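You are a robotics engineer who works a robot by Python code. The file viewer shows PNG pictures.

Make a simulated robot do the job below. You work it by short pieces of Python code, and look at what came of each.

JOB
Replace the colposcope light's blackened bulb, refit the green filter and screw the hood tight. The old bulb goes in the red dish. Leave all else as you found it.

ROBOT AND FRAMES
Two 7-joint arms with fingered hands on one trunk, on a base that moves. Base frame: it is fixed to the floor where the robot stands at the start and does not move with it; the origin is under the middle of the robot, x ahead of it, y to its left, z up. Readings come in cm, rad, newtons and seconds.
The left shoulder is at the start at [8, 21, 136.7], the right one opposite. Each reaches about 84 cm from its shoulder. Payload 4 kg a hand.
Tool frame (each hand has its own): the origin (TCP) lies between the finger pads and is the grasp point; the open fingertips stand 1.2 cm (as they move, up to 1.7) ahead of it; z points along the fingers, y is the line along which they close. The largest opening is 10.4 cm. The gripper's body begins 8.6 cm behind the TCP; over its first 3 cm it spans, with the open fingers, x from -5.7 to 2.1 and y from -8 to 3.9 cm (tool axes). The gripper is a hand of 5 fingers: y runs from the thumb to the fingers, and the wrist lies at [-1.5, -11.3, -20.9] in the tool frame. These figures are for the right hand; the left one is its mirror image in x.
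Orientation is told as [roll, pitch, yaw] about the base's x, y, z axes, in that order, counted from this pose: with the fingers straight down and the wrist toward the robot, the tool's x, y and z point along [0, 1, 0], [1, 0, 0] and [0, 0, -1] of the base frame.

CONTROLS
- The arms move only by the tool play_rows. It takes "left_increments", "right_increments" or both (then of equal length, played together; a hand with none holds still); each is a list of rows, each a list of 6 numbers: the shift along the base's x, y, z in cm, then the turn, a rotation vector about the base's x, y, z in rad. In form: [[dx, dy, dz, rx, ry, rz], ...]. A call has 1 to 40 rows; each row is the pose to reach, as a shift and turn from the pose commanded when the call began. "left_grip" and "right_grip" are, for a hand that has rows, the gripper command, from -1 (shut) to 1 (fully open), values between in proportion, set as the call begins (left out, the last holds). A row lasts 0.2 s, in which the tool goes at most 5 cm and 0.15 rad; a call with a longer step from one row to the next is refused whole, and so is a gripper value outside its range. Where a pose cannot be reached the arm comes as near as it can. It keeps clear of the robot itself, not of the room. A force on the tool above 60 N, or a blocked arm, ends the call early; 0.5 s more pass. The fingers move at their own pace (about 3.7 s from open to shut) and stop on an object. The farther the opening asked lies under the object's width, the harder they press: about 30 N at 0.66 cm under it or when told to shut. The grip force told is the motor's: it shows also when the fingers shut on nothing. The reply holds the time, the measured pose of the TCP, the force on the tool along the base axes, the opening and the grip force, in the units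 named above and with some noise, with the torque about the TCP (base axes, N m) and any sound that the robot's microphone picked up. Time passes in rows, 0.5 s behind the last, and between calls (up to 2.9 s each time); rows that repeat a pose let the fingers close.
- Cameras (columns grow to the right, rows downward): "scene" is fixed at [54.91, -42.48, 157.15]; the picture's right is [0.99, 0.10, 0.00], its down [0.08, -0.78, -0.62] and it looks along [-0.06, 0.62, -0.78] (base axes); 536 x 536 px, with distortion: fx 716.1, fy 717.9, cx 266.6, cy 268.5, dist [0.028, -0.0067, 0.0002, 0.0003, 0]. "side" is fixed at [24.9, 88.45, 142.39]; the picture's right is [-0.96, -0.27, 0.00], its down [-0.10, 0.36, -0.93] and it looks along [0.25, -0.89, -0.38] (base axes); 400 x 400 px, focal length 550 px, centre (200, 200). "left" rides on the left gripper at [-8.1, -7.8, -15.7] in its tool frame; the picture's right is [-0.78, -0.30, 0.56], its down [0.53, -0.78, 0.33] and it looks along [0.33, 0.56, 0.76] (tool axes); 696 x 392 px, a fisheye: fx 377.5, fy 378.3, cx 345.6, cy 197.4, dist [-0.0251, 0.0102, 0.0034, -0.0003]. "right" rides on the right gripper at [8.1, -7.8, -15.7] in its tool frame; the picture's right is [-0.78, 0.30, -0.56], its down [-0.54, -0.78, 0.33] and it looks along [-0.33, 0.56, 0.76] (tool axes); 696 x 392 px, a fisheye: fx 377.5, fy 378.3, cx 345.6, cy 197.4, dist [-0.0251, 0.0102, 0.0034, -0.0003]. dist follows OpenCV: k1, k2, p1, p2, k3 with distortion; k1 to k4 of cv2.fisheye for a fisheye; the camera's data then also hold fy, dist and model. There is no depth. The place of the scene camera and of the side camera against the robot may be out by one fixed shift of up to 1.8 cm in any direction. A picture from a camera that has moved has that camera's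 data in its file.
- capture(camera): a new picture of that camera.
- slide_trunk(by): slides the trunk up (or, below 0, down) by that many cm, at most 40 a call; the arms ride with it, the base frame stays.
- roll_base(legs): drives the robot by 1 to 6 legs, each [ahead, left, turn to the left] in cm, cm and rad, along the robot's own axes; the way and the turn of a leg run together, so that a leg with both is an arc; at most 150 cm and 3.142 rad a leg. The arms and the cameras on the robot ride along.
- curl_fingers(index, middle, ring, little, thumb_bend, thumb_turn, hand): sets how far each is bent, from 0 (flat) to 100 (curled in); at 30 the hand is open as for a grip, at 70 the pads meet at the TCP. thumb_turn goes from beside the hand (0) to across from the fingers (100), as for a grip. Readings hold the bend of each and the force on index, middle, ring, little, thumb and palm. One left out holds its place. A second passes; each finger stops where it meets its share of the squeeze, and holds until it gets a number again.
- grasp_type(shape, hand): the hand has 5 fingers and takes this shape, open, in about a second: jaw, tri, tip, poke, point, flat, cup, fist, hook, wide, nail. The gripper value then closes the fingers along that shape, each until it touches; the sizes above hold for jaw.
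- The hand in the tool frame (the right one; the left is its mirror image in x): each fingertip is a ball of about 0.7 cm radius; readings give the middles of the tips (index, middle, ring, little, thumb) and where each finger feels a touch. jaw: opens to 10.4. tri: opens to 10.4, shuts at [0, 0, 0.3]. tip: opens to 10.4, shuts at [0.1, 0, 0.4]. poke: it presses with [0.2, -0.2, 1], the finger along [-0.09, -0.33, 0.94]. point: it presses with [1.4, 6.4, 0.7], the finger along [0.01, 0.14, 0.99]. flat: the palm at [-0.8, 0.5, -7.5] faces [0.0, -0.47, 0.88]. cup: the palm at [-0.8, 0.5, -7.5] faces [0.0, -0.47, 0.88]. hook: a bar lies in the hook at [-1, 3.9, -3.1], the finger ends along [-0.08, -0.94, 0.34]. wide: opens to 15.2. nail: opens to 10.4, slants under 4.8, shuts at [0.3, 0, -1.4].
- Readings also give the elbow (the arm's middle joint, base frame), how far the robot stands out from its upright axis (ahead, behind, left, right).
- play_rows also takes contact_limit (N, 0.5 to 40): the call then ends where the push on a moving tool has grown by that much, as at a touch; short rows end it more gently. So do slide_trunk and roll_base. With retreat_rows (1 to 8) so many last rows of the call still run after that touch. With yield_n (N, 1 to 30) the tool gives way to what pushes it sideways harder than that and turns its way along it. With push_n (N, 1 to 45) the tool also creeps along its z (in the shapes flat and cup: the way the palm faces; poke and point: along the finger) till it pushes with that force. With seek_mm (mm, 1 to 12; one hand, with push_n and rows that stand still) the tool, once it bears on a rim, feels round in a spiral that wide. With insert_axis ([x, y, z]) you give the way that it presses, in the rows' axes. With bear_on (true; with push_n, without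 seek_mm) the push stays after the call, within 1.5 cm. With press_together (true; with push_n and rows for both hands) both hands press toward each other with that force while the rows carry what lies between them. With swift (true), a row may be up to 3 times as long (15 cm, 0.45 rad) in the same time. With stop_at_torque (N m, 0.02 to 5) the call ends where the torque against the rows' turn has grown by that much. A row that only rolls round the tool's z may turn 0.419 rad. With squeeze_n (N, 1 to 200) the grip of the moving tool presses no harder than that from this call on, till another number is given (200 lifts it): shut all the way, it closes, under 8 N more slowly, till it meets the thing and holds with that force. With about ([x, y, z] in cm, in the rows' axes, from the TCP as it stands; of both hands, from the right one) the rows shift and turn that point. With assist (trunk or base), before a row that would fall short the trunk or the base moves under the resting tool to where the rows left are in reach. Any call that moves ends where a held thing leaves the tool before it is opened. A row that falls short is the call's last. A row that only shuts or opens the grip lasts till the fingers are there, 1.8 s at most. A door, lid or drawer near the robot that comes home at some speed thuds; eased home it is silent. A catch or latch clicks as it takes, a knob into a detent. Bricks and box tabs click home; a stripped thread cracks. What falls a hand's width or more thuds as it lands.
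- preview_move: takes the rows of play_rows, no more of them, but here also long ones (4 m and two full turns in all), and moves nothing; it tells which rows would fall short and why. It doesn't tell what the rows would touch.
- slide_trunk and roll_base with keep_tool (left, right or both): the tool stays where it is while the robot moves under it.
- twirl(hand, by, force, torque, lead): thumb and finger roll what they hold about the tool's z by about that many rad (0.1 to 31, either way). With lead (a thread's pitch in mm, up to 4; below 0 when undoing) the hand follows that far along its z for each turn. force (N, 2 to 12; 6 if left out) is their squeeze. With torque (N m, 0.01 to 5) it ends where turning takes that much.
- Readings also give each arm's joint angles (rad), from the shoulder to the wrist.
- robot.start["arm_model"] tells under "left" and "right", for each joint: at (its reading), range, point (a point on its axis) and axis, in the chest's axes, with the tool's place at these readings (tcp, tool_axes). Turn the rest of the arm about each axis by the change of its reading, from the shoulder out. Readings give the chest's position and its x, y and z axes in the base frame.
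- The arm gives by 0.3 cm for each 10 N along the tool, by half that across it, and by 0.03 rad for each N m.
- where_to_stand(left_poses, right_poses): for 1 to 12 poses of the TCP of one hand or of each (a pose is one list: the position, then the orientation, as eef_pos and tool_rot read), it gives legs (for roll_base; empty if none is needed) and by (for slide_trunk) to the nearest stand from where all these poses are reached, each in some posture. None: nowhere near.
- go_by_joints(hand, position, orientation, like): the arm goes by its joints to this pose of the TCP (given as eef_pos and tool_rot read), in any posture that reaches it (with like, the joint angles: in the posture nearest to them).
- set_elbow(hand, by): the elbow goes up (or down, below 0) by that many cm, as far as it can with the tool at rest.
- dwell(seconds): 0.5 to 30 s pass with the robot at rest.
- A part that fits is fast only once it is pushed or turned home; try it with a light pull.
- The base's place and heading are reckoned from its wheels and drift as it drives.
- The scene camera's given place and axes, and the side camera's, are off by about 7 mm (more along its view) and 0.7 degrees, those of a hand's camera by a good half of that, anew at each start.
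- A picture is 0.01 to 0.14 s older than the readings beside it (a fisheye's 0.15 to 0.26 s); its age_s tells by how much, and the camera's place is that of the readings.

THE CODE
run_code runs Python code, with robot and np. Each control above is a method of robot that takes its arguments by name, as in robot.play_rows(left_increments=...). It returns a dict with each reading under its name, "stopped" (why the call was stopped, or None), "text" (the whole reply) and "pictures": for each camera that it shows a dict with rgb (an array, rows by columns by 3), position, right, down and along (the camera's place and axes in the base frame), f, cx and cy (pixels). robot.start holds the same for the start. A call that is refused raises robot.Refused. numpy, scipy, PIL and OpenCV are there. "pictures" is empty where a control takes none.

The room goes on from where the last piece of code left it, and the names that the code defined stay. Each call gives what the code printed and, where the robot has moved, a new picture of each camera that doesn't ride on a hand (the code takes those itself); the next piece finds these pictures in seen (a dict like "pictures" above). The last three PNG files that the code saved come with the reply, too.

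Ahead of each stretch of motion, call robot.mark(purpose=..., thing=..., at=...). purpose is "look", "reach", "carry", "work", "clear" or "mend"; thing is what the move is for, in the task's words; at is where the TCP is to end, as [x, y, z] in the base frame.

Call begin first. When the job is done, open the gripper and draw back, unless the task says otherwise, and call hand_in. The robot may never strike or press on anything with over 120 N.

Request:
begin()

```text
The code runs in /workdir/runs/start0.
time: 0.0
left_eef_pos: [47.96, 13.46, 108.05]
left_tool_rot: [-0.001, 0.002, 0.0]
left_wrist_force: [-0.3, -0.1, -0.2]
left_ft_torque: [-0.01, -0.03, -0.01]
left_opening: 10.38
left_grasp_force: 0.1
left_shape: jaw
left_bend: [30.0, 30.0, 30.0, 30.0, 30.0, 97.0]
left_finger forces: [0.0, 0.0, 0.1, 0.0, 0.0, 0.0]
left_fingertips: [[-0.65, 5.94, 0.28], [1.02, 5.86, 0.3], [2.73, 6.0, 0.06], [4.33, 5.77, -1.85], [0.01, -5.99, 0.25]]
left_joint angles: [-0.112, 0.332, -0.115, 1.963, -0.103, -1.662, 0.192]
left_elbow: [15.86, 20.42, 107.83]
right_eef_pos: [38.13, -19.37, 112.59]
right_tool_rot: [0.0, 0.0, 0.001]
right_wrist_force: [0.3, -0.5, -0.4]
right_ft_torque: [0.03, 0.02, 0.0]
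right_opening: 10.36
right_grasp_force: 0.1
right_shape: jaw
right_bend: [30.0, 30.0, 30.0, 30.0, 30.0, 97.0]
right_finger forces: [0.1, 0.1, 0.1, 0.1, 0.0, 0.1]
right_fingertips: [[0.59, 5.84, 0.3], [-1.03, 5.89, 0.42], [-2.79, 5.96, -0.02], [-4.33, 5.72, -1.87], [-0.01, -5.84, 0.13]]
right_joint angles: [0.133, 0.225, -0.152, 2.372, 0.017, -1.948, 0.038]
right_elbow: [12.3, -21.61, 106.78]
trunk travel left (down, up): [-74.2, 9.8]
robot x, y, heading: [0.23, 0.02, -0.0]
stands out: [55.5, 27.0, 28.1, 28.3]
chest position: [0.24, -0.03, 136.74]
chest axes: [[1.0, 0.0, -0.0019], [0.0, 1.0, 0.0001], [0.0019, -0.0001, 1.0]]
at 0 s; pictures: scene, side
```

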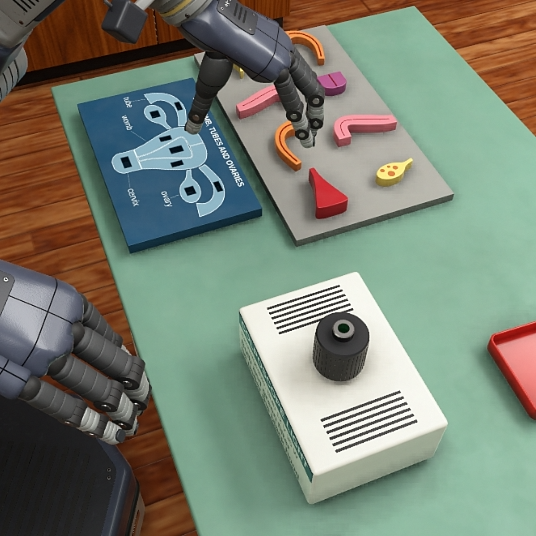

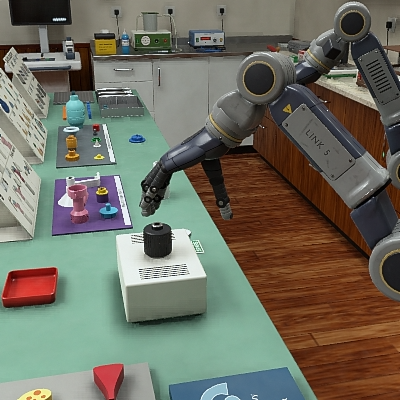

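```python
from PIL import Image
import cv2, json
def save(p,name,scale=2,crop=None):
    im=Image.fromarray(np.asarray(p['rgb']).astype(np.uint8))
    if crop: im=im.crop(crop)
    im=im.resize((int(im.width*scale),int(im.height*scale)),Image.LANCZOS); im.save(name)
print(robot.start.keys())
P={}
for c in ['scene','side','left','right']:
    r=robot.capture(camera=c); P[c]=r['pictures'][c]
    print(c,{k:v for k,v in P[c].items() if k!='rgb'})
save(P['left'],'left.png'); save(P['right'],'right.png'); save(P['side'],'side.png',3)
print(robot.start['arm_model'])
```

```text
dict_keys(['stopped', 'text', 'time', 'left_eef_pos', 'left_tool_rot', 'left_wrist_force', 'left_ft_torque', 'left_opening', 'left_grasp_force', 'left_shape', 'left_bend', 'left_finger forces', 'left_fingertips', 'left_joint angles', 'left_elbow', 'right_eef_pos', 'right_tool_rot', 'right_wrist_force', 'right_ft_torque', 'right_opening', 'right_grasp_force', 'right_shape', 'right_bend', 'right_finger forces', 'right_fingertips', 'right_joint angles', 'right_elbow', 'trunk travel left (down, up)', 'robot x, y, heading', 'stands out', 'chest position', 'chest axes', 'pictures', 'arm_model'])
scene {'position': array([ 54.91, -42.48, 157.15]), 'right': array([0.9947, 0.1029, 0.    ]), 'down': array([ 0.0807, -0.7797, -0.6209]), 'along': array([-0.0639,  0.6176, -0.7839]), 'f': 716.1, 'cx': 266.6, 'cy': 268.5, 'fy': 717.9, 'dist': array([ 0.028 , -0.0067,  0.0002,  0.0003,  0.    ]), 'model': 'radial', 'age_s': 0.115}
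side {'position': array([ 24.9 ,  88.45, 142.39]), 'right': array([-0.9643, -0.265 ,  0.    ]), 'down': array([-0.1002,  0.3646, -0.9258]), 'along': array([ 0.2453, -0.8927, -0.3781]), 'f': 549.5, 'cx': 200.0, 'cy': 200.0, 'age_s': 0.105}
left {'position': array([ 40.21,   5.26, 123.73]), 'right': array([-0.2961, -0.7756, -0.5573]), 'down': array([-0.7772,  0.5349, -0.3315]), 'along': array([ 0.5553,  0.335 , -0.7612]), 'f': 377.5, 'cx': 345.6, 'cy': 197.4, 'fy': 378.3, 'dist': array([-0.0251,  0.0102,  0.0034, -0.0003]), 'model': 'fisheye', 'age_s': 0.183}
right {'position': array([ 30.39, -11.11, 128.4 ]), 'right': array([ 0.2957, -0.777 ,  0.5558]), 'down': array([-0.7784, -0.5332, -0.3313]), 'along': array([ 0.5537, -0.3347, -0.7625]), 'f': 377.5, 'cx': 345.6, 'cy': 197.4, 'fy': 378.3, 'dist': array([-0.0251,  0.0102,  0.0034, -0.0003]), 'model': 'fisheye', 'age_s': 0.231}
{'left': {'at': [-0.1124, 0.33126, -0.11606, 1.96419, -0.10315, -1.66086, 0.19146], 'range': [[-1.8675, 1.8675], [-1.15192, 2.16421], [-2.56563, 2.56563], [0.03491, 2.56563], [-2.86234, 2.86234], [-2.00713, 2.00713], [-3.00197, 3.00197]], 'point': [[7.72, 21.02, 7.02], [7.74, 21.02, 0.02], [10.66, 20.69, -8.48], [15.65, 20.36, -28.98], [21.3, 18.78, -21.12], [36.09, 14.91, -7.61], [40.32, 14.91, -13.19]], 'axis': [[-0.0019, 0.0001, 1.0], [-0.1121, -0.9937, -0.0001], [-0.325, 0.0366, 0.945], [-0.2201, -0.9747, -0.0379], [-0.725, 0.1895, -0.6622], [-0.1517, -0.9817, -0.1148], [-0.604, 0.0001, 0.797]], 'slides': [False, False, False, False, False, False, False], 'tcp': [47.5, 13.41, -28.51], 'tool_axes': [[0.0, 1.0, -0.0002], [1.0, 0.0, 0.0027], [0.0027, -0.0002, -1.0]]}, 'right': {'at': [0.13247, 0.22497, -0.15167, 2.37138, 0.01833, -1.94726, 0.03892], 'range': [[-1.8675, 1.8675], [-1.15192, 2.16421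], [-2.56563, 2.56563], [0.03491, 2.56563], [-2.86234, 2.86234], [-2.00713, 2.00713], [-3.00197, 3.00197]], 'point': [[7.72, -20.98, 7.03], [7.74, -20.98, 0.03], [9.75, -21.25, -8.74], [12.48, -21.91, -29.65], [15.75, -21.55, -20.41], [26.33, -20.8, -2.98], [30.55, -20.8, -8.56]], 'axis': [[0.0019, -0.0001, -1.0], [-0.132, -0.9912, -0.0001], [0.223, -0.0296, -0.9744], [0.0154, -0.9993, 0.0339], [0.5186, 0.0369, 0.8542], [0.031, -0.9992, 0.0244], [0.6039, -0.0007, -0.797]], 'slides': [False, False, False, False, False, False, False], 'tcp': [37.73, -19.32, -23.88], 'tool_axes': [[0.0, 1.0, -0.0008], [1.0, 0.0, 0.0026], [0.0026, -0.0008, -1.0]]}}
at 0 s; pictures: left.png, right.png, side.png
```

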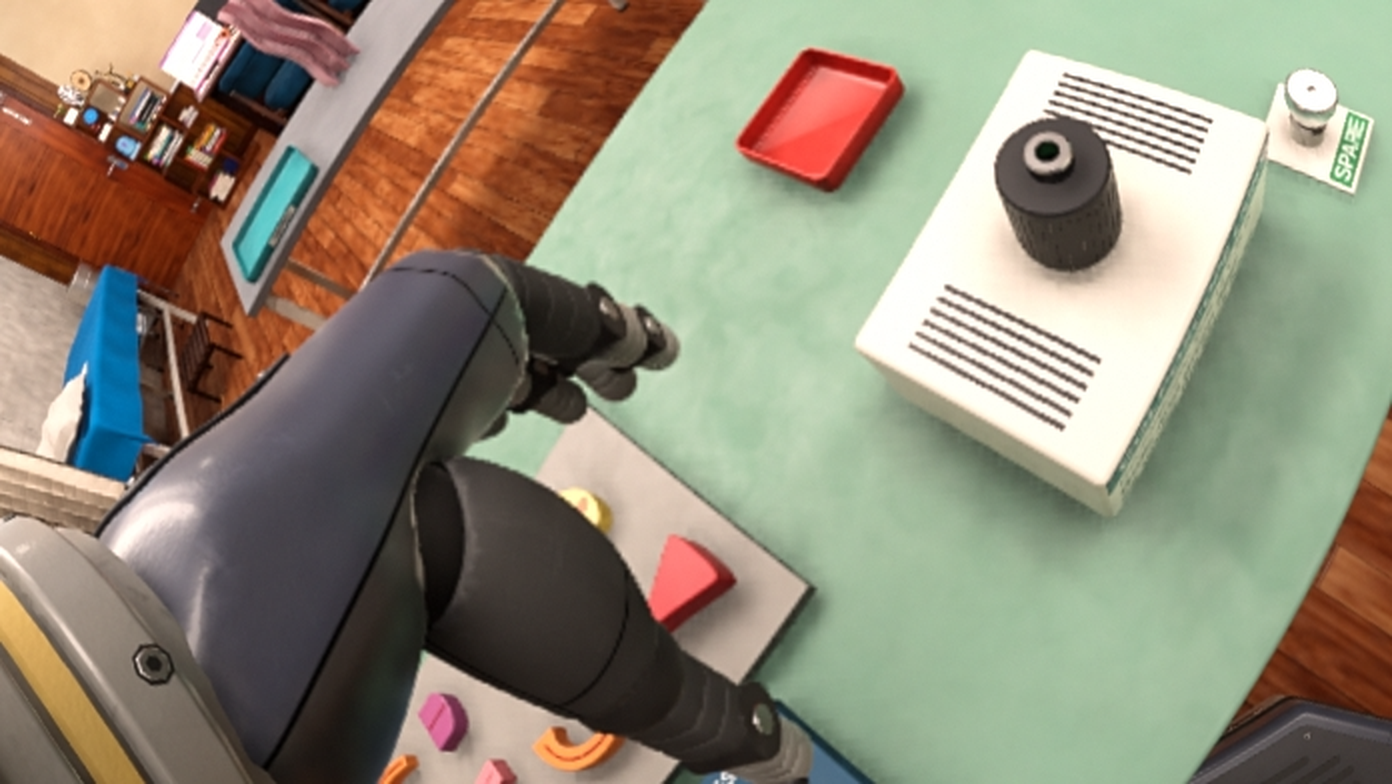

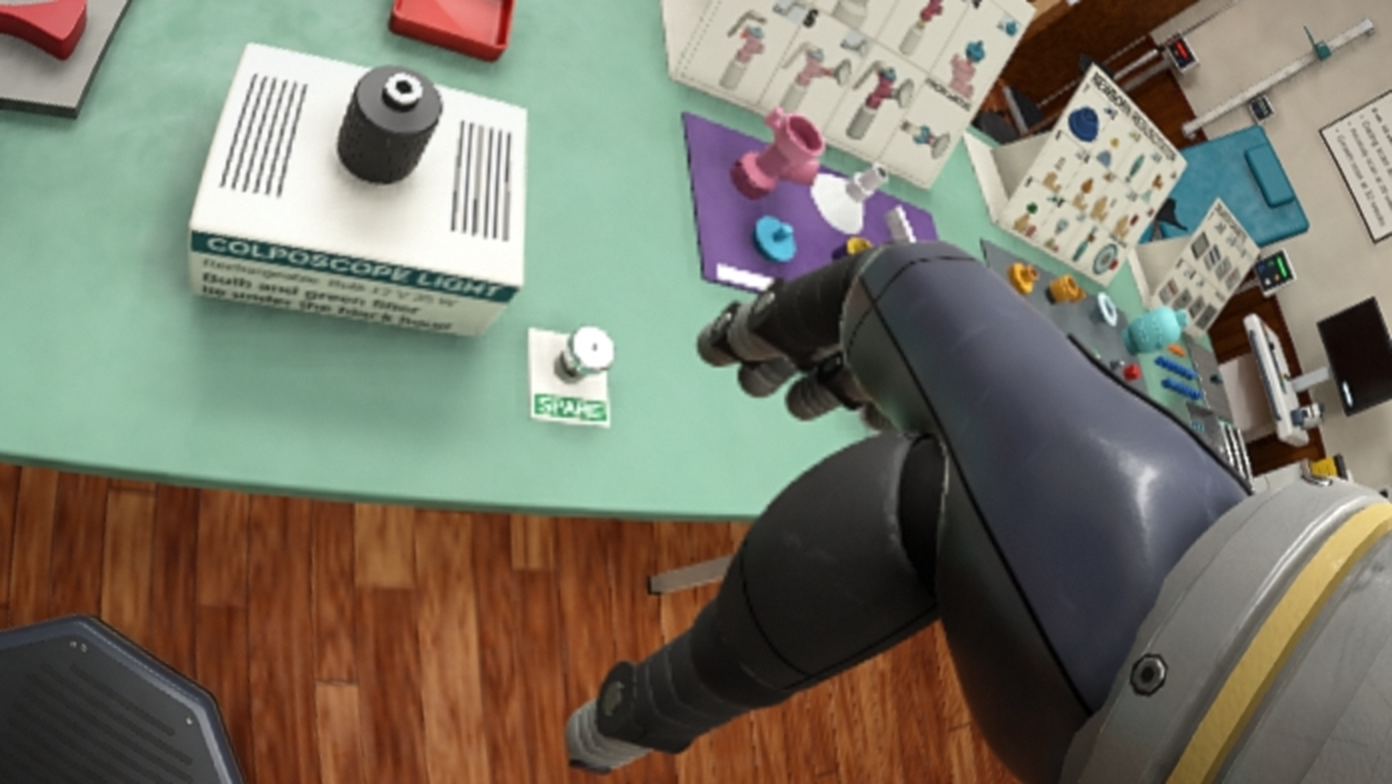

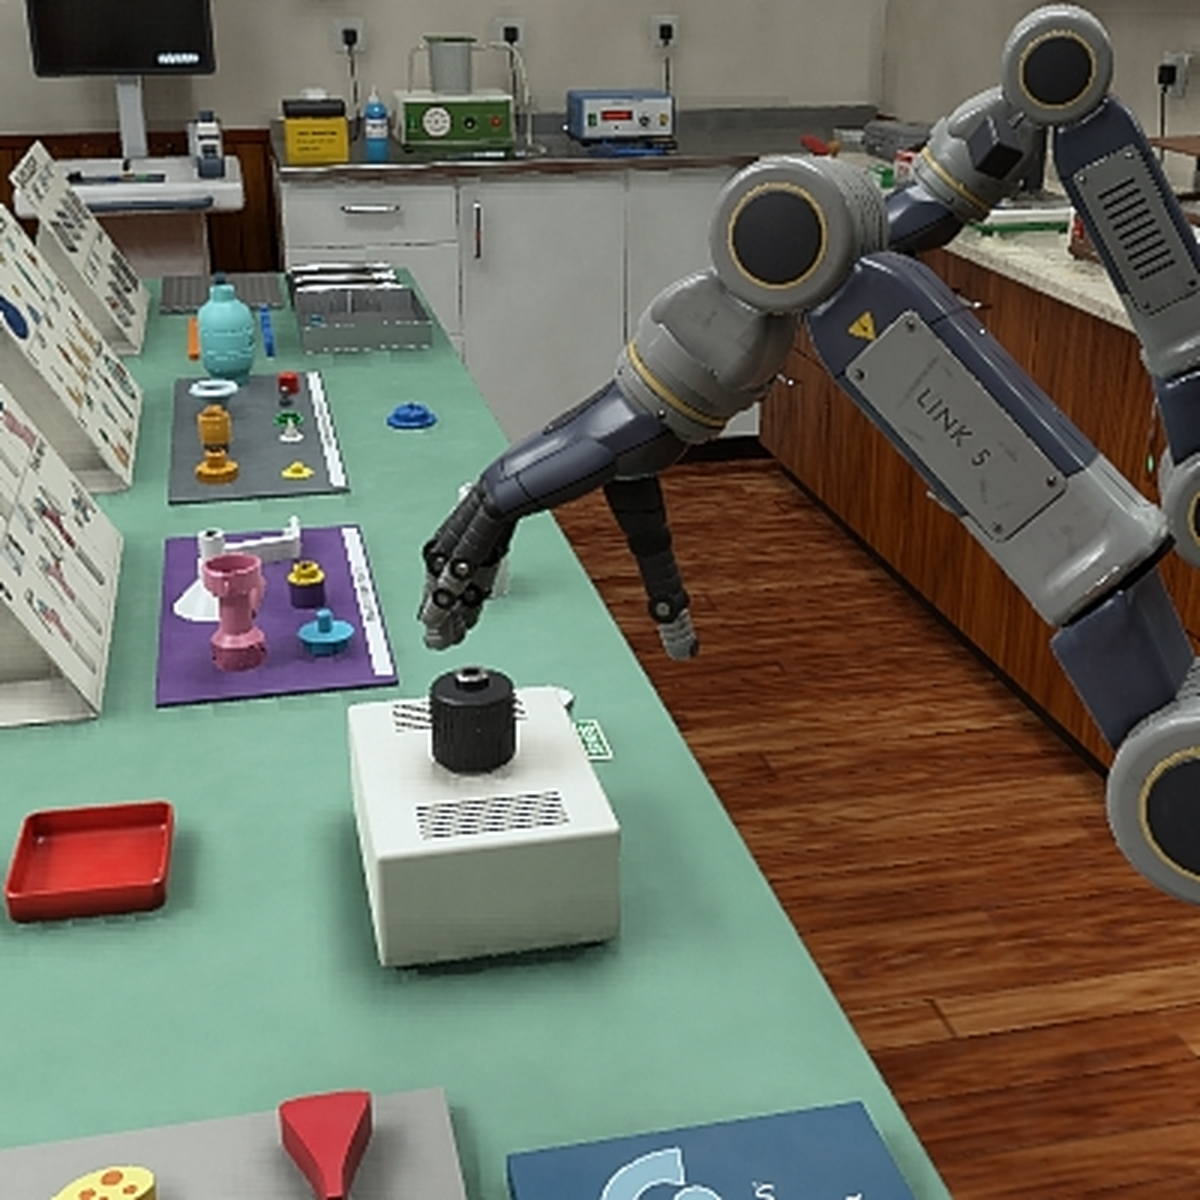

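```python
def avg(cam,n=6):
    ps=[robot.capture(camera=cam)['pictures'][cam] for _ in range(n)]
    p=dict(ps[-1]); p['rgb']=np.mean([np.asarray(q['rgb'],float) for q in ps],0)
    for k in ['position','right','down','along']:
        p[k]=np.mean([q[k] for q in ps],0)
    return p
def Kof(p): return np.array([[p['f'],0,p['cx']],[0,p.get('fy',p['f']),p['cy']],[0,0,1.]])
def Rof(p): return np.array([p['right'],p['down'],p['along']]).T
def ray(p,u,v):
    pt=np.array([[[u,v]]],float)
    if p.get('model')=='fisheye': q=cv2.fisheye.undistortPoints(pt,Kof(p),np.array(p['dist']))[0,0]
    elif 'dist' in p: q=cv2.undistortPoints(pt,Kof(p),np.array(p['dist']))[0,0]
    else: q=[(u-p['cx'])/p['f'],(v-p['cy'])/p['f']]
    d=Rof(p)@np.array([q[0],q[1],1]); return np.array(p['position'],float),d/np.linalg.norm(d)
def proj(p,X):
    X=np.atleast_2d(np.array(X,float)); c=(X-p['position'])@Rof(p)
    if p.get('model')=='fisheye': q=cv2.fisheye.projectPoints(c[None],np.zeros(3),np.zeros(3),Kof(p),np.array(p['dist']))[0][0]
    else: q=cv2.projectPoints(c,np.zeros(3),np.zeros(3),Kof(p),np.array(p.get('dist',np.zeros(5))))[0][:,0]
    return q
def onz(p,u,v,z):
    o,d=ray(p,u,v); return o+d*(z-o[2])/d[2]
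def tri(obs):
    A=np.zeros((3,3));b=np.zeros(3);rs=[ray(*o) for o in obs]
    for o,d in rs:
        M=np.eye(3)-np.outer(d,d);A+=M;b+=M@o
    X=np.linalg.solve(A,b)
    return X,[round(float(np.linalg.norm(np.cross(X-o,d))),2) for o,d in rs]
np.set_printoptions(precision=3,suppress=True)
P0={c:avg(c) for c in ['scene','side','left','right']}
save(P0['right'],'a.png',5,(80,10,330,230))
save(P0['left'],'b.png',5,(460,10,696,170))
save(P0['scene'],'c.png',5,(230,260,460,510))
```

```text
at 0 s; pictures: a.png, b.png, c.png
```

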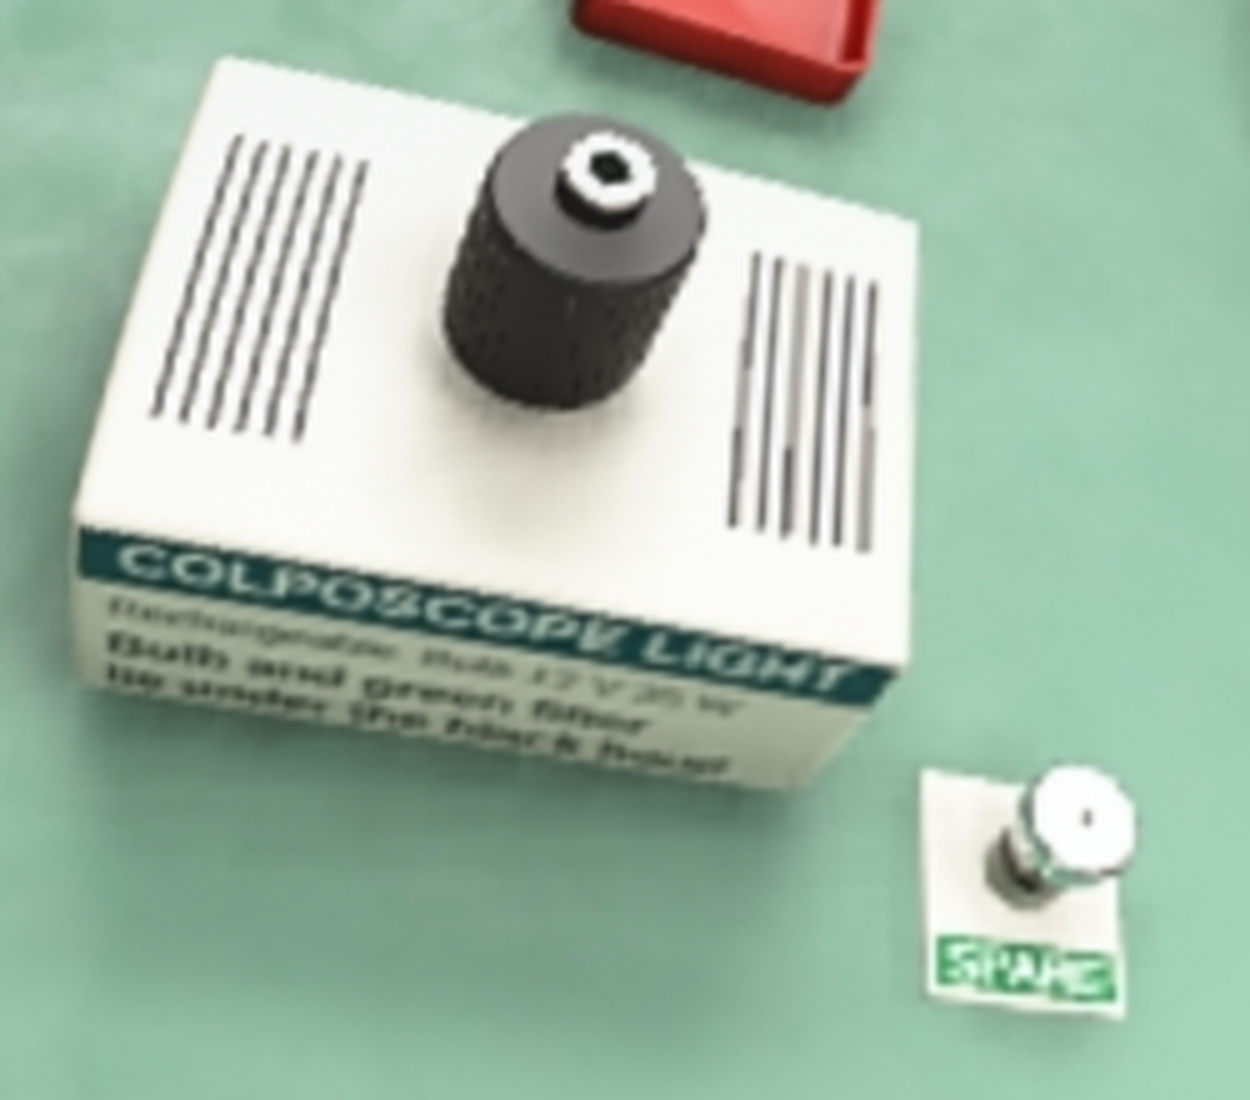

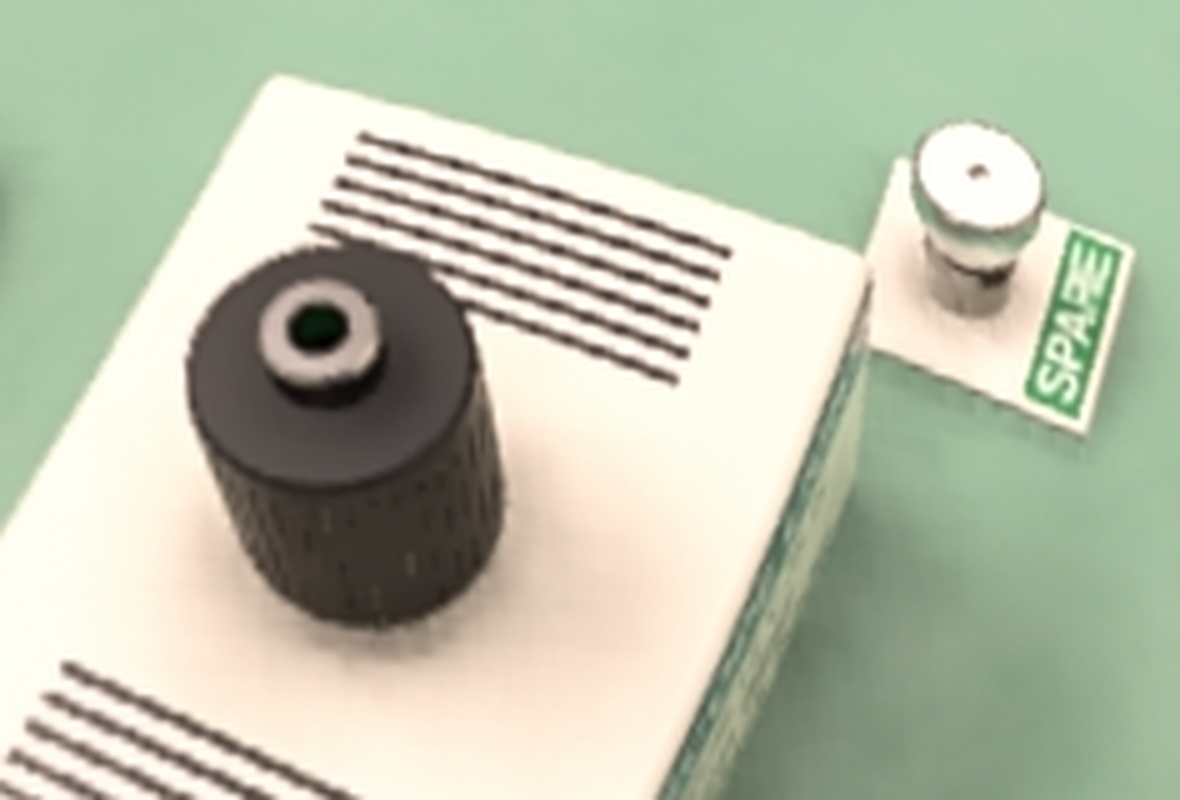

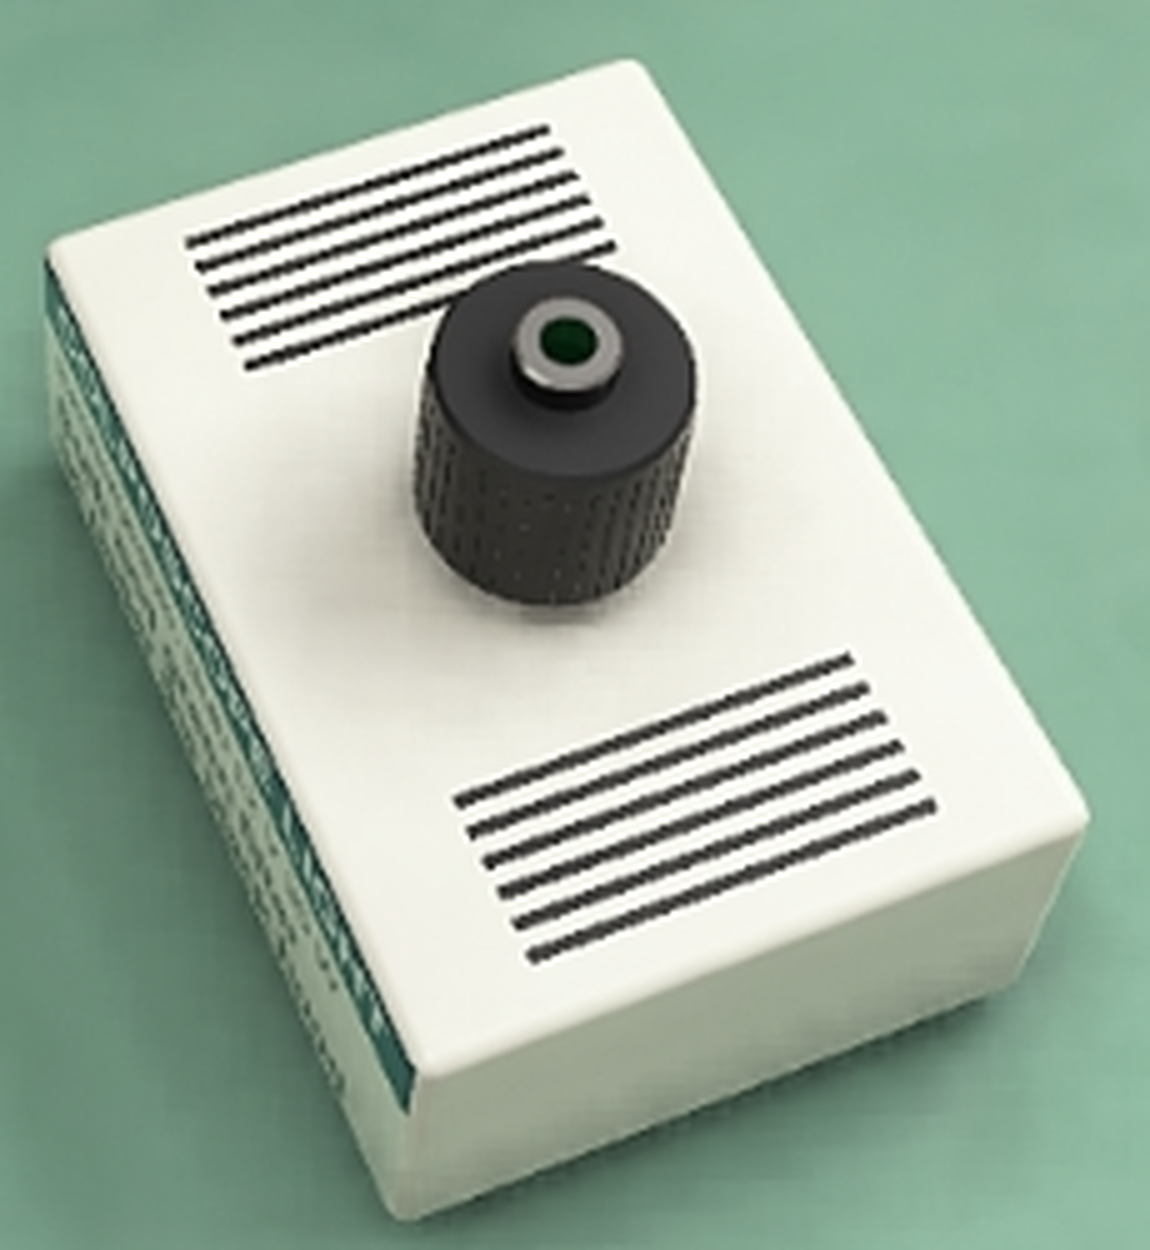

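```python
def Z(c,u,v,s=5): return (c[0]+u/s-0.5,c[1]+v/s-0.5)
cr=(80,10);cl=(460,10);cs=(230,260)
obs={
'hole':{'right':Z(cr,608,168),'left':Z(cl,318,327),'scene':Z(cs,568,341),'side':Z((0,0),472,673,3)},
'mo_f':{'right':Z(cr,874,281),'left':Z(cl,360,135),'scene':Z(cs,936,805)},
'mo_n':{'right':Z(cr,864,551),'left':Z(cl,731,253),'scene':Z(cs,528,958)},
'mi_f':{'right':Z(cr,758,252),'left':Z(cl,310,228),'scene':Z(cs,853,657)},
'mi_n':{'right':Z(cr,733,527),'left':Z(cl,679,381),'scene':Z(cs,455,802)},
'pi_f':{'right':Z(cr,365,158),'left':Z(cl,63,665),'scene':Z(cs,616,245),'side':Z((0,0),416,803,3)},
'pi_n':{'right':Z(cr,297,441),'left':Z((0,0),1101,360,2),'scene':Z(cs,245,367),'side':Z((0,0),558,792,3)},
'po_f':{'right':Z(cr,238,135),'left':Z((0,0),909,347,2),'scene':Z(cs,549,128),'side':Z((0,0),420,838,3)},
'po_n':{'right':Z(cr,155,417),'left':Z((0,0),1064,428,2),'scene':Z(cs,186,245),'side':Z((0,0),569,823,3)},
'bulb':{'right':Z(cr,1087,818),'left':Z(cl,978,171)},
'card1':{'right':Z(cr,928,995),'left':Z(cl,1085,436),'side':Z((0,0),612,757,3)},
'card2':{'right':Z(cr,1124,1017),'left':Z(cl,1135,247),'side':Z((0,0),600,720,3)},
}
for k,o in obs.items():
    print(k,tri([(P0[c],*uv) for c,uv in o.items()]), tri([(P0[c],*uv) for c,uv in o.items() if c in('left','right')]))
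save(P0['side'],'a.png',8,(105,205,215,330))
save(P0['left'],'b.png',8,(355,10,465,110))
```

```text
hole (array([58.533, -2.337, 98.044]), [0.11, 0.34, 0.23, 0.05]) (array([58.835, -2.265, 97.854]), [0.2, 0.2])
mo_f (array([66.69 , -8.201, 91.603]), [0.23, 0.44, 0.34]) (array([66.874, -8.104, 91.595]), [0.31, 0.31])
mo_n (array([ 58.814, -12.273,  91.683]), [0.23, 0.42, 0.44]) (array([ 58.96 , -12.122,  91.776]), [0.26, 0.26])
mi_f (array([64.91 , -5.373, 92.064]), [0.4, 0.49, 0.23]) (array([64.795, -5.269, 92.317]), [0.43, 0.43])
mi_n (array([57.181, -9.229, 91.724]), [0.17, 0.4, 0.36]) (array([57.416, -9.148, 91.632]), [0.24, 0.24])
pi_f (array([59.901,  4.453, 91.934]), [0.08, 0.27, 0.25, 0.07]) (array([60.316,  4.606, 91.484]), [0.13, 0.13])
pi_n (array([52.075,  0.383, 91.871]), [0.07, 0.39, 0.31, 0.17]) (array([52.444,  0.454, 91.626]), [0.14, 0.14])
po_f (array([58.392,  7.664, 91.613]), [0.1, 0.23, 0.29, 0.1]) (array([58.832,  7.783, 91.176]), [0.07, 0.07])
po_n (array([50.484,  3.5  , 91.693]), [0.16, 0.38, 0.32, 0.26]) (array([50.825,  3.535, 91.589]), [0.09, 0.09])
bulb (array([ 59.416, -21.323,  87.286]), [0.37, 0.37]) (array([ 59.416, -21.323,  87.286]), [0.37, 0.37])
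card1 (array([ 54.112, -20.362,  83.525]), [0.26, 0.4, 0.15]) (array([ 54.273, -20.433,  83.343]), [0.33, 0.33])
card2 (array([ 56.694, -25.608,  83.904]), [0.27, 0.59, 0.33]) (array([ 57.114, -25.859,  83.436]), [0.41, 0.41])
at 0 s; pictures: a.png, b.png
```

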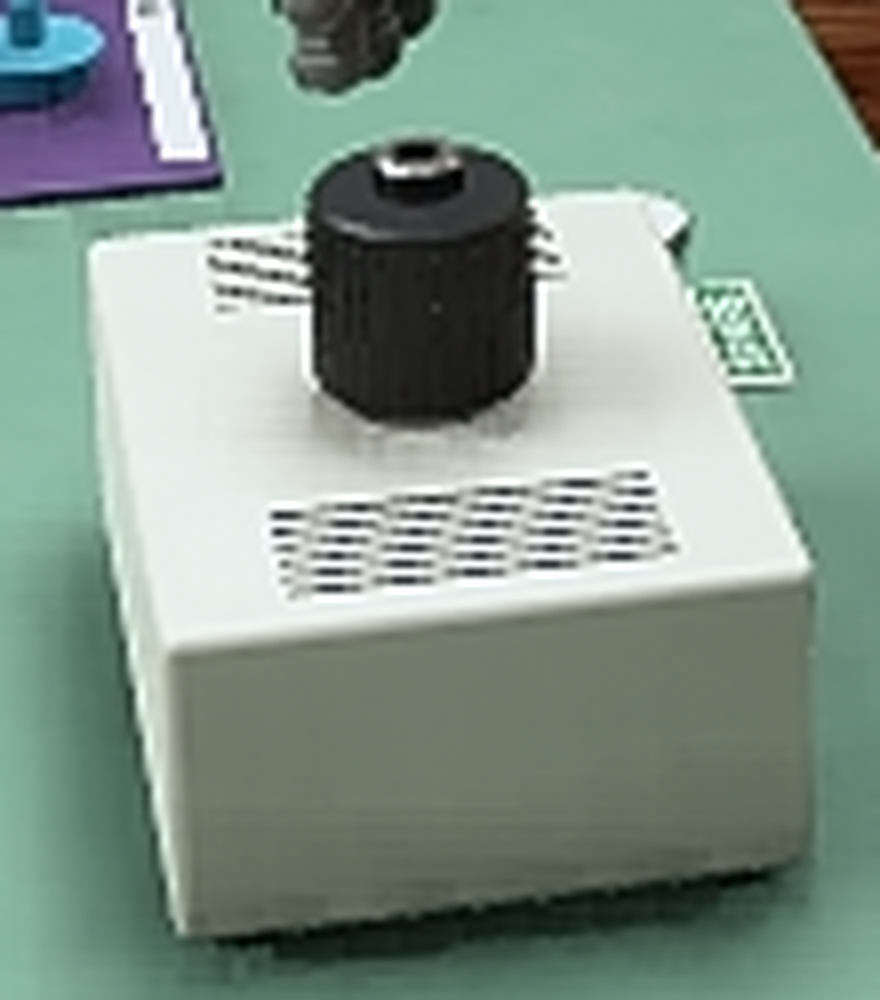

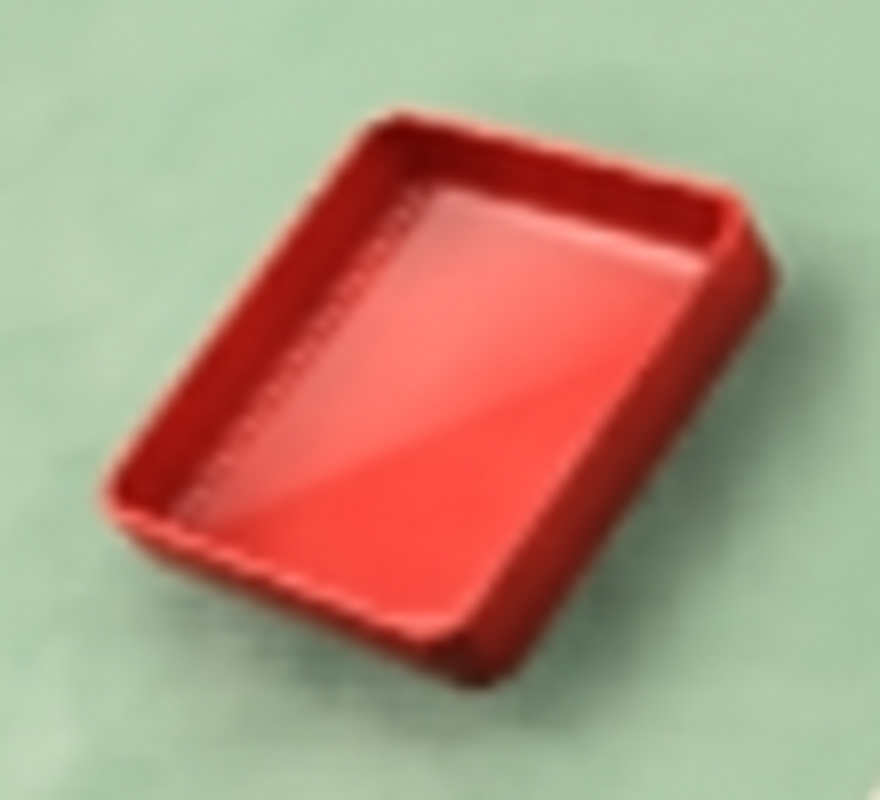

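```python
from scipy.spatial.transform import Rotation as Rot
from PIL import ImageDraw
R0=np.array([[0,1,0],[1,0,0],[0,0,-1.]]).T
def toolR(rpy): return Rot.from_euler('xyz',rpy).as_matrix()@R0
def tipsW(r,h): return np.array(r[h+'_eef_pos'])+np.array(r[h+'_fingertips'])@toolR(r[h+'_tool_rot']).T
def overlay(p,name,pts=(),circles=(),scale=3,crop=None,ball=None):
    im=Image.fromarray(np.asarray(p['rgb']).clip(0,255).astype(np.uint8))
    if crop: im=im.crop(crop)
    else: crop=(0,0)
    im=im.resize((int(im.width*scale),int(im.height*scale)),Image.LANCZOS); d=ImageDraw.Draw(im)
    f=lambda X:(proj(p,X)+0.5-np.array(crop[:2]))*scale
    for X in pts:
        u,v=f(X)[0]; rr=3 if ball is None else ball*p['f']/np.linalg.norm(X-p['position'])*scale
        d.ellipse([u-rr,v-rr,u+rr,v+rr],outline=(255,0,0))
    for (c,rad) in circles:
        t=np.linspace(0,2*np.pi,60); q=f(np.array(c)+np.c_[rad*np.cos(t),rad*np.sin(t),0*t])
        d.line([tuple(x) for x in q],fill=(255,0,255),width=1)
    if name: im.save(name)
    return im
def montage(ims,name):
    W=sum(i.width for i in ims);H=max(i.height for i in ims);m=Image.new('RGB',(W,H));x=0
    for i in ims: m.paste(i,(x,0));x+=i.width
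    m.save(name)
S=robot.start
T=np.vstack([tipsW(S,'left'),tipsW(S,'right')])
montage([overlay(P0['scene'],None,T,scale=4,crop=(160,60,350,170),ball=.7),overlay(P0['scene'],None,T,scale=4,crop=(60,340,180,460),ball=.7)],'a.png')
overlay(P0['side'],'b.png',T,scale=6,crop=(120,130,260,240),ball=.7)
montage([overlay(P0['left'],None,T[:5],scale=3,crop=(220,120,440,392),ball=.7),overlay(P0['right'],None,T[5:],scale=3,crop=(260,120,480,392),ball=.7)],'c.png')
```

```text
at 0 s; pictures: a.png, b.png, c.png
```

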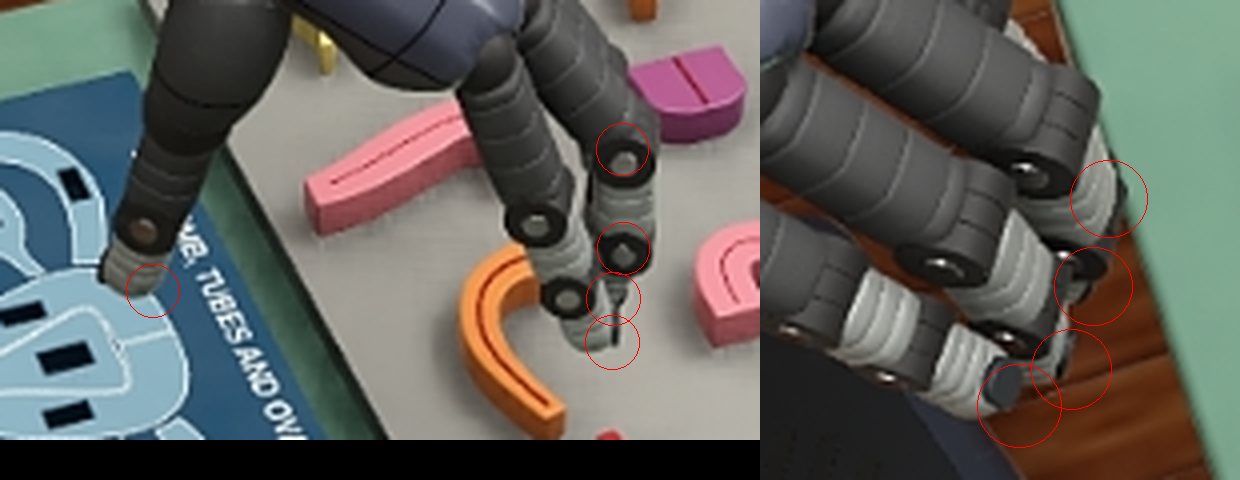

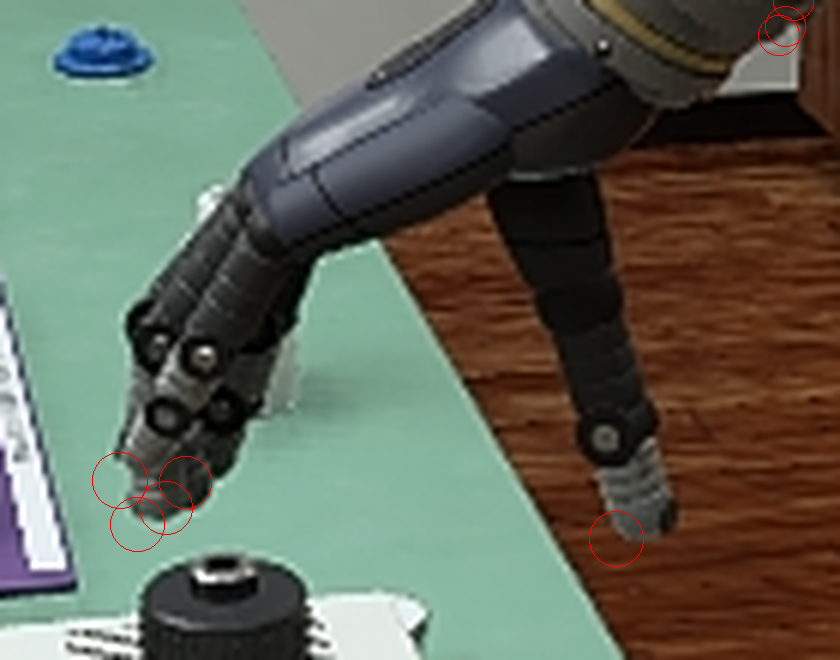

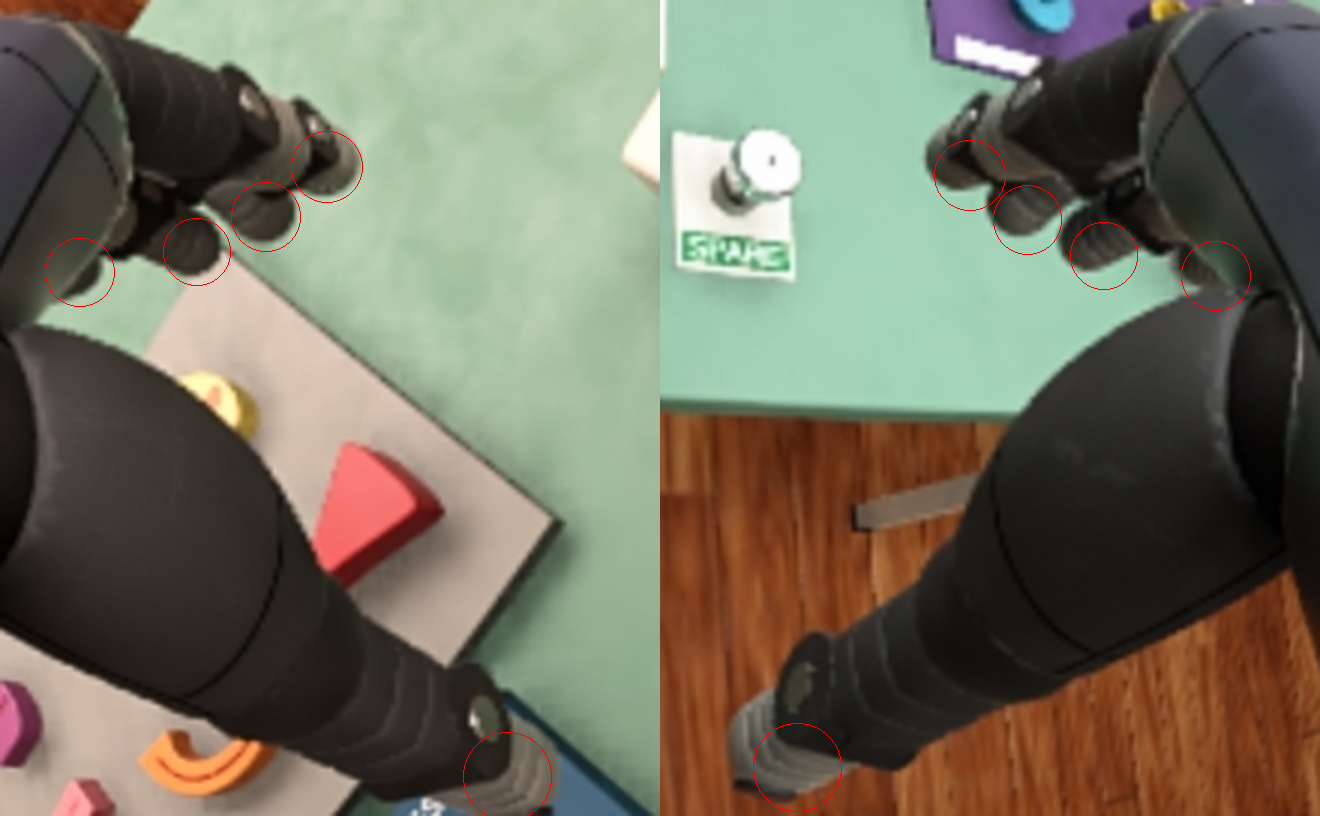

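```python
from scipy.optimize import least_squares
cams=['scene','side','left','right']
CORR={c:np.zeros(6) for c in cams}
def corr(p,c,x=None):
    x=CORR[c] if x is None else x
    q=dict(p);R=Rof(p);q['position']=np.array(p['position'])+R@x[:3]
    R2=R@Rot.from_rotvec(x[3:]).as_matrix();q['right'],q['down'],q['along']=R2.T;return q
PT={k:[(c,P0[c],uv,0.5) for c,uv in o.items()] for k,o in obs.items()}
PT['gc']=[('scene',P0['scene'],(296.5,239.5),1.),('left',P0['left'],Z((220,120),556,522,3),.7),('side',P0['side'],Z((0,0),443,1089,3),.7)]
KN=[('scene',P0['scene'],Z((160,60),128,268,4),T[4],1.5),('scene',P0['scene'],Z((160,60),590,324,4),T[0],1.5),
('scene',P0['scene'],Z((60,340),980-760,380,4),T[8],2),('side',P0['side'],Z((120,130),643,510,6),T[4],1.),
('left',P0['left'],Z((220,120),324,163,3),T[0],2),('left',P0['left'],Z((220,120),262,211,3),T[1],2),('left',P0['left'],Z((220,120),192,245,3),T[2],2),('left',P0['left'],Z((220,120),513,778,3),T[4],3),
('right',P0['right'],Z((260,120),957-660,158,3),T[5],2),('right',P0['right'],Z((260,120),1021-660,205,3),T[6],2),('right',P0['right'],Z((260,120),1092-660,240,3),T[7],2),('right',P0['right'],Z((260,120),774-660,755,3),T[9],3)]
PLANES=[['mo_f','mo_n','mi_f','mi_n','pi_f','pi_n','po_f','po_n'],['card1','card2']]
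ZK={}
def BA():
    global XP
    ks=list(PT); X0=[tri([(corr(p,c),*uv) for c,p,uv,s in PT[k]])[0] for k in ks]
    def res(v):
        cc={c:v[6*i:6*i+6] for i,c in enumerate(cams)};sh=v[24:27];X=dict(zip(ks,v[27:].reshape(-1,3)));r=[sh/1.0]
        for c in cams:
            if c in('scene','side'): r+=[(Rof(P0[c])@cc[c][:3]-sh)/0.5,cc[c][3:]/0.009]
            else: r+=[cc[c][:3]/0.28,cc[c][3:]/0.005]
        for k in ks:
            for c,p,uv,s in PT[k]: r.append((proj(corr(p,c,cc[c]),X[k])[0]-uv)/s)
        for c,p,uv,Y,s in KN: r.append((proj(corr(p,c,cc[c]),Y)[0]-uv)/s)
        for pl in PLANES:
            z=np.array([X[k][2] for k in pl]); r.append((z-z.mean())/0.02)
        for k,(z,s) in ZK.items(): r.append([(X[k][2]-z)/s])
        return np.concatenate(r)
    s=least_squares(res,np.r_[np.concatenate([CORR[c] for c in cams]),np.zeros(3),np.ravel(X0)],loss='soft_l1',x_scale='jac')
    for i,c in enumerate(cams): CORR[c]=s.x[6*i:6*i+6]; print(c,CORR[c])
    XP=dict(zip(ks,s.x[27:].reshape(-1,3)))
    for k in ks: print(k,XP[k])
    print('rms',np.sqrt(np.mean(s.fun**2)),np.abs(s.fun).max())
BA()
print(np.mean([XP[k] for k in PLANES[0]],0))
C0={c:corr(P0[c],c) for c in cams}
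hx,hy,hz=XP['hole'];zt=XP['mo_f'][2]
circ=[((hx,hy,hz),1.0),((hx,hy,hz-0.8),2.6),((hx,hy,zt+.3),2.7)]
montage([overlay(C0['scene'],None,circles=circ,scale=7,crop=(300,300,385,395)),overlay(C0['side'],None,circles=circ,scale=14,crop=(135,215,180,265))],'a.png')
montage([overlay(C0['left'],None,circles=circ,scale=7,crop=(485,50,570,145)),overlay(C0['right'],None,circles=circ,scale=9,crop=(160,25,230,100))],'b.png')
```

```text
scene [ 0.286  0.373  0.374 -0.001  0.006 -0.006]
side [-0.509  0.089  0.481 -0.008 -0.001 -0.   ]
left [ 0.041  0.065  0.31  -0.004  0.001  0.011]
right [ 0.193  0.376 -0.207  0.003  0.002 -0.003]
hole [59.163 -2.263 97.072]
mo_f [67.343 -8.258 90.686]
mo_n [ 59.347 -12.396  90.687]
mi_f [65.711 -5.234 90.694]
mi_n [57.716 -9.284 90.687]
pi_f [60.575  4.738 90.695]
pi_n [52.618  0.553 90.695]
po_f [58.929  7.922 90.681]
po_n [50.963  3.707 90.686]
bulb [ 59.839 -21.844  86.   ]
card1 [ 54.566 -20.914  81.945]
card2 [ 57.484 -26.555  81.948]
gc [53.188 20.601 83.13 ]
rms 0.8972188382174592 7.296022122960878
[59.15  -2.282 90.689]
at 0 s; pictures: a.png, b.png
```

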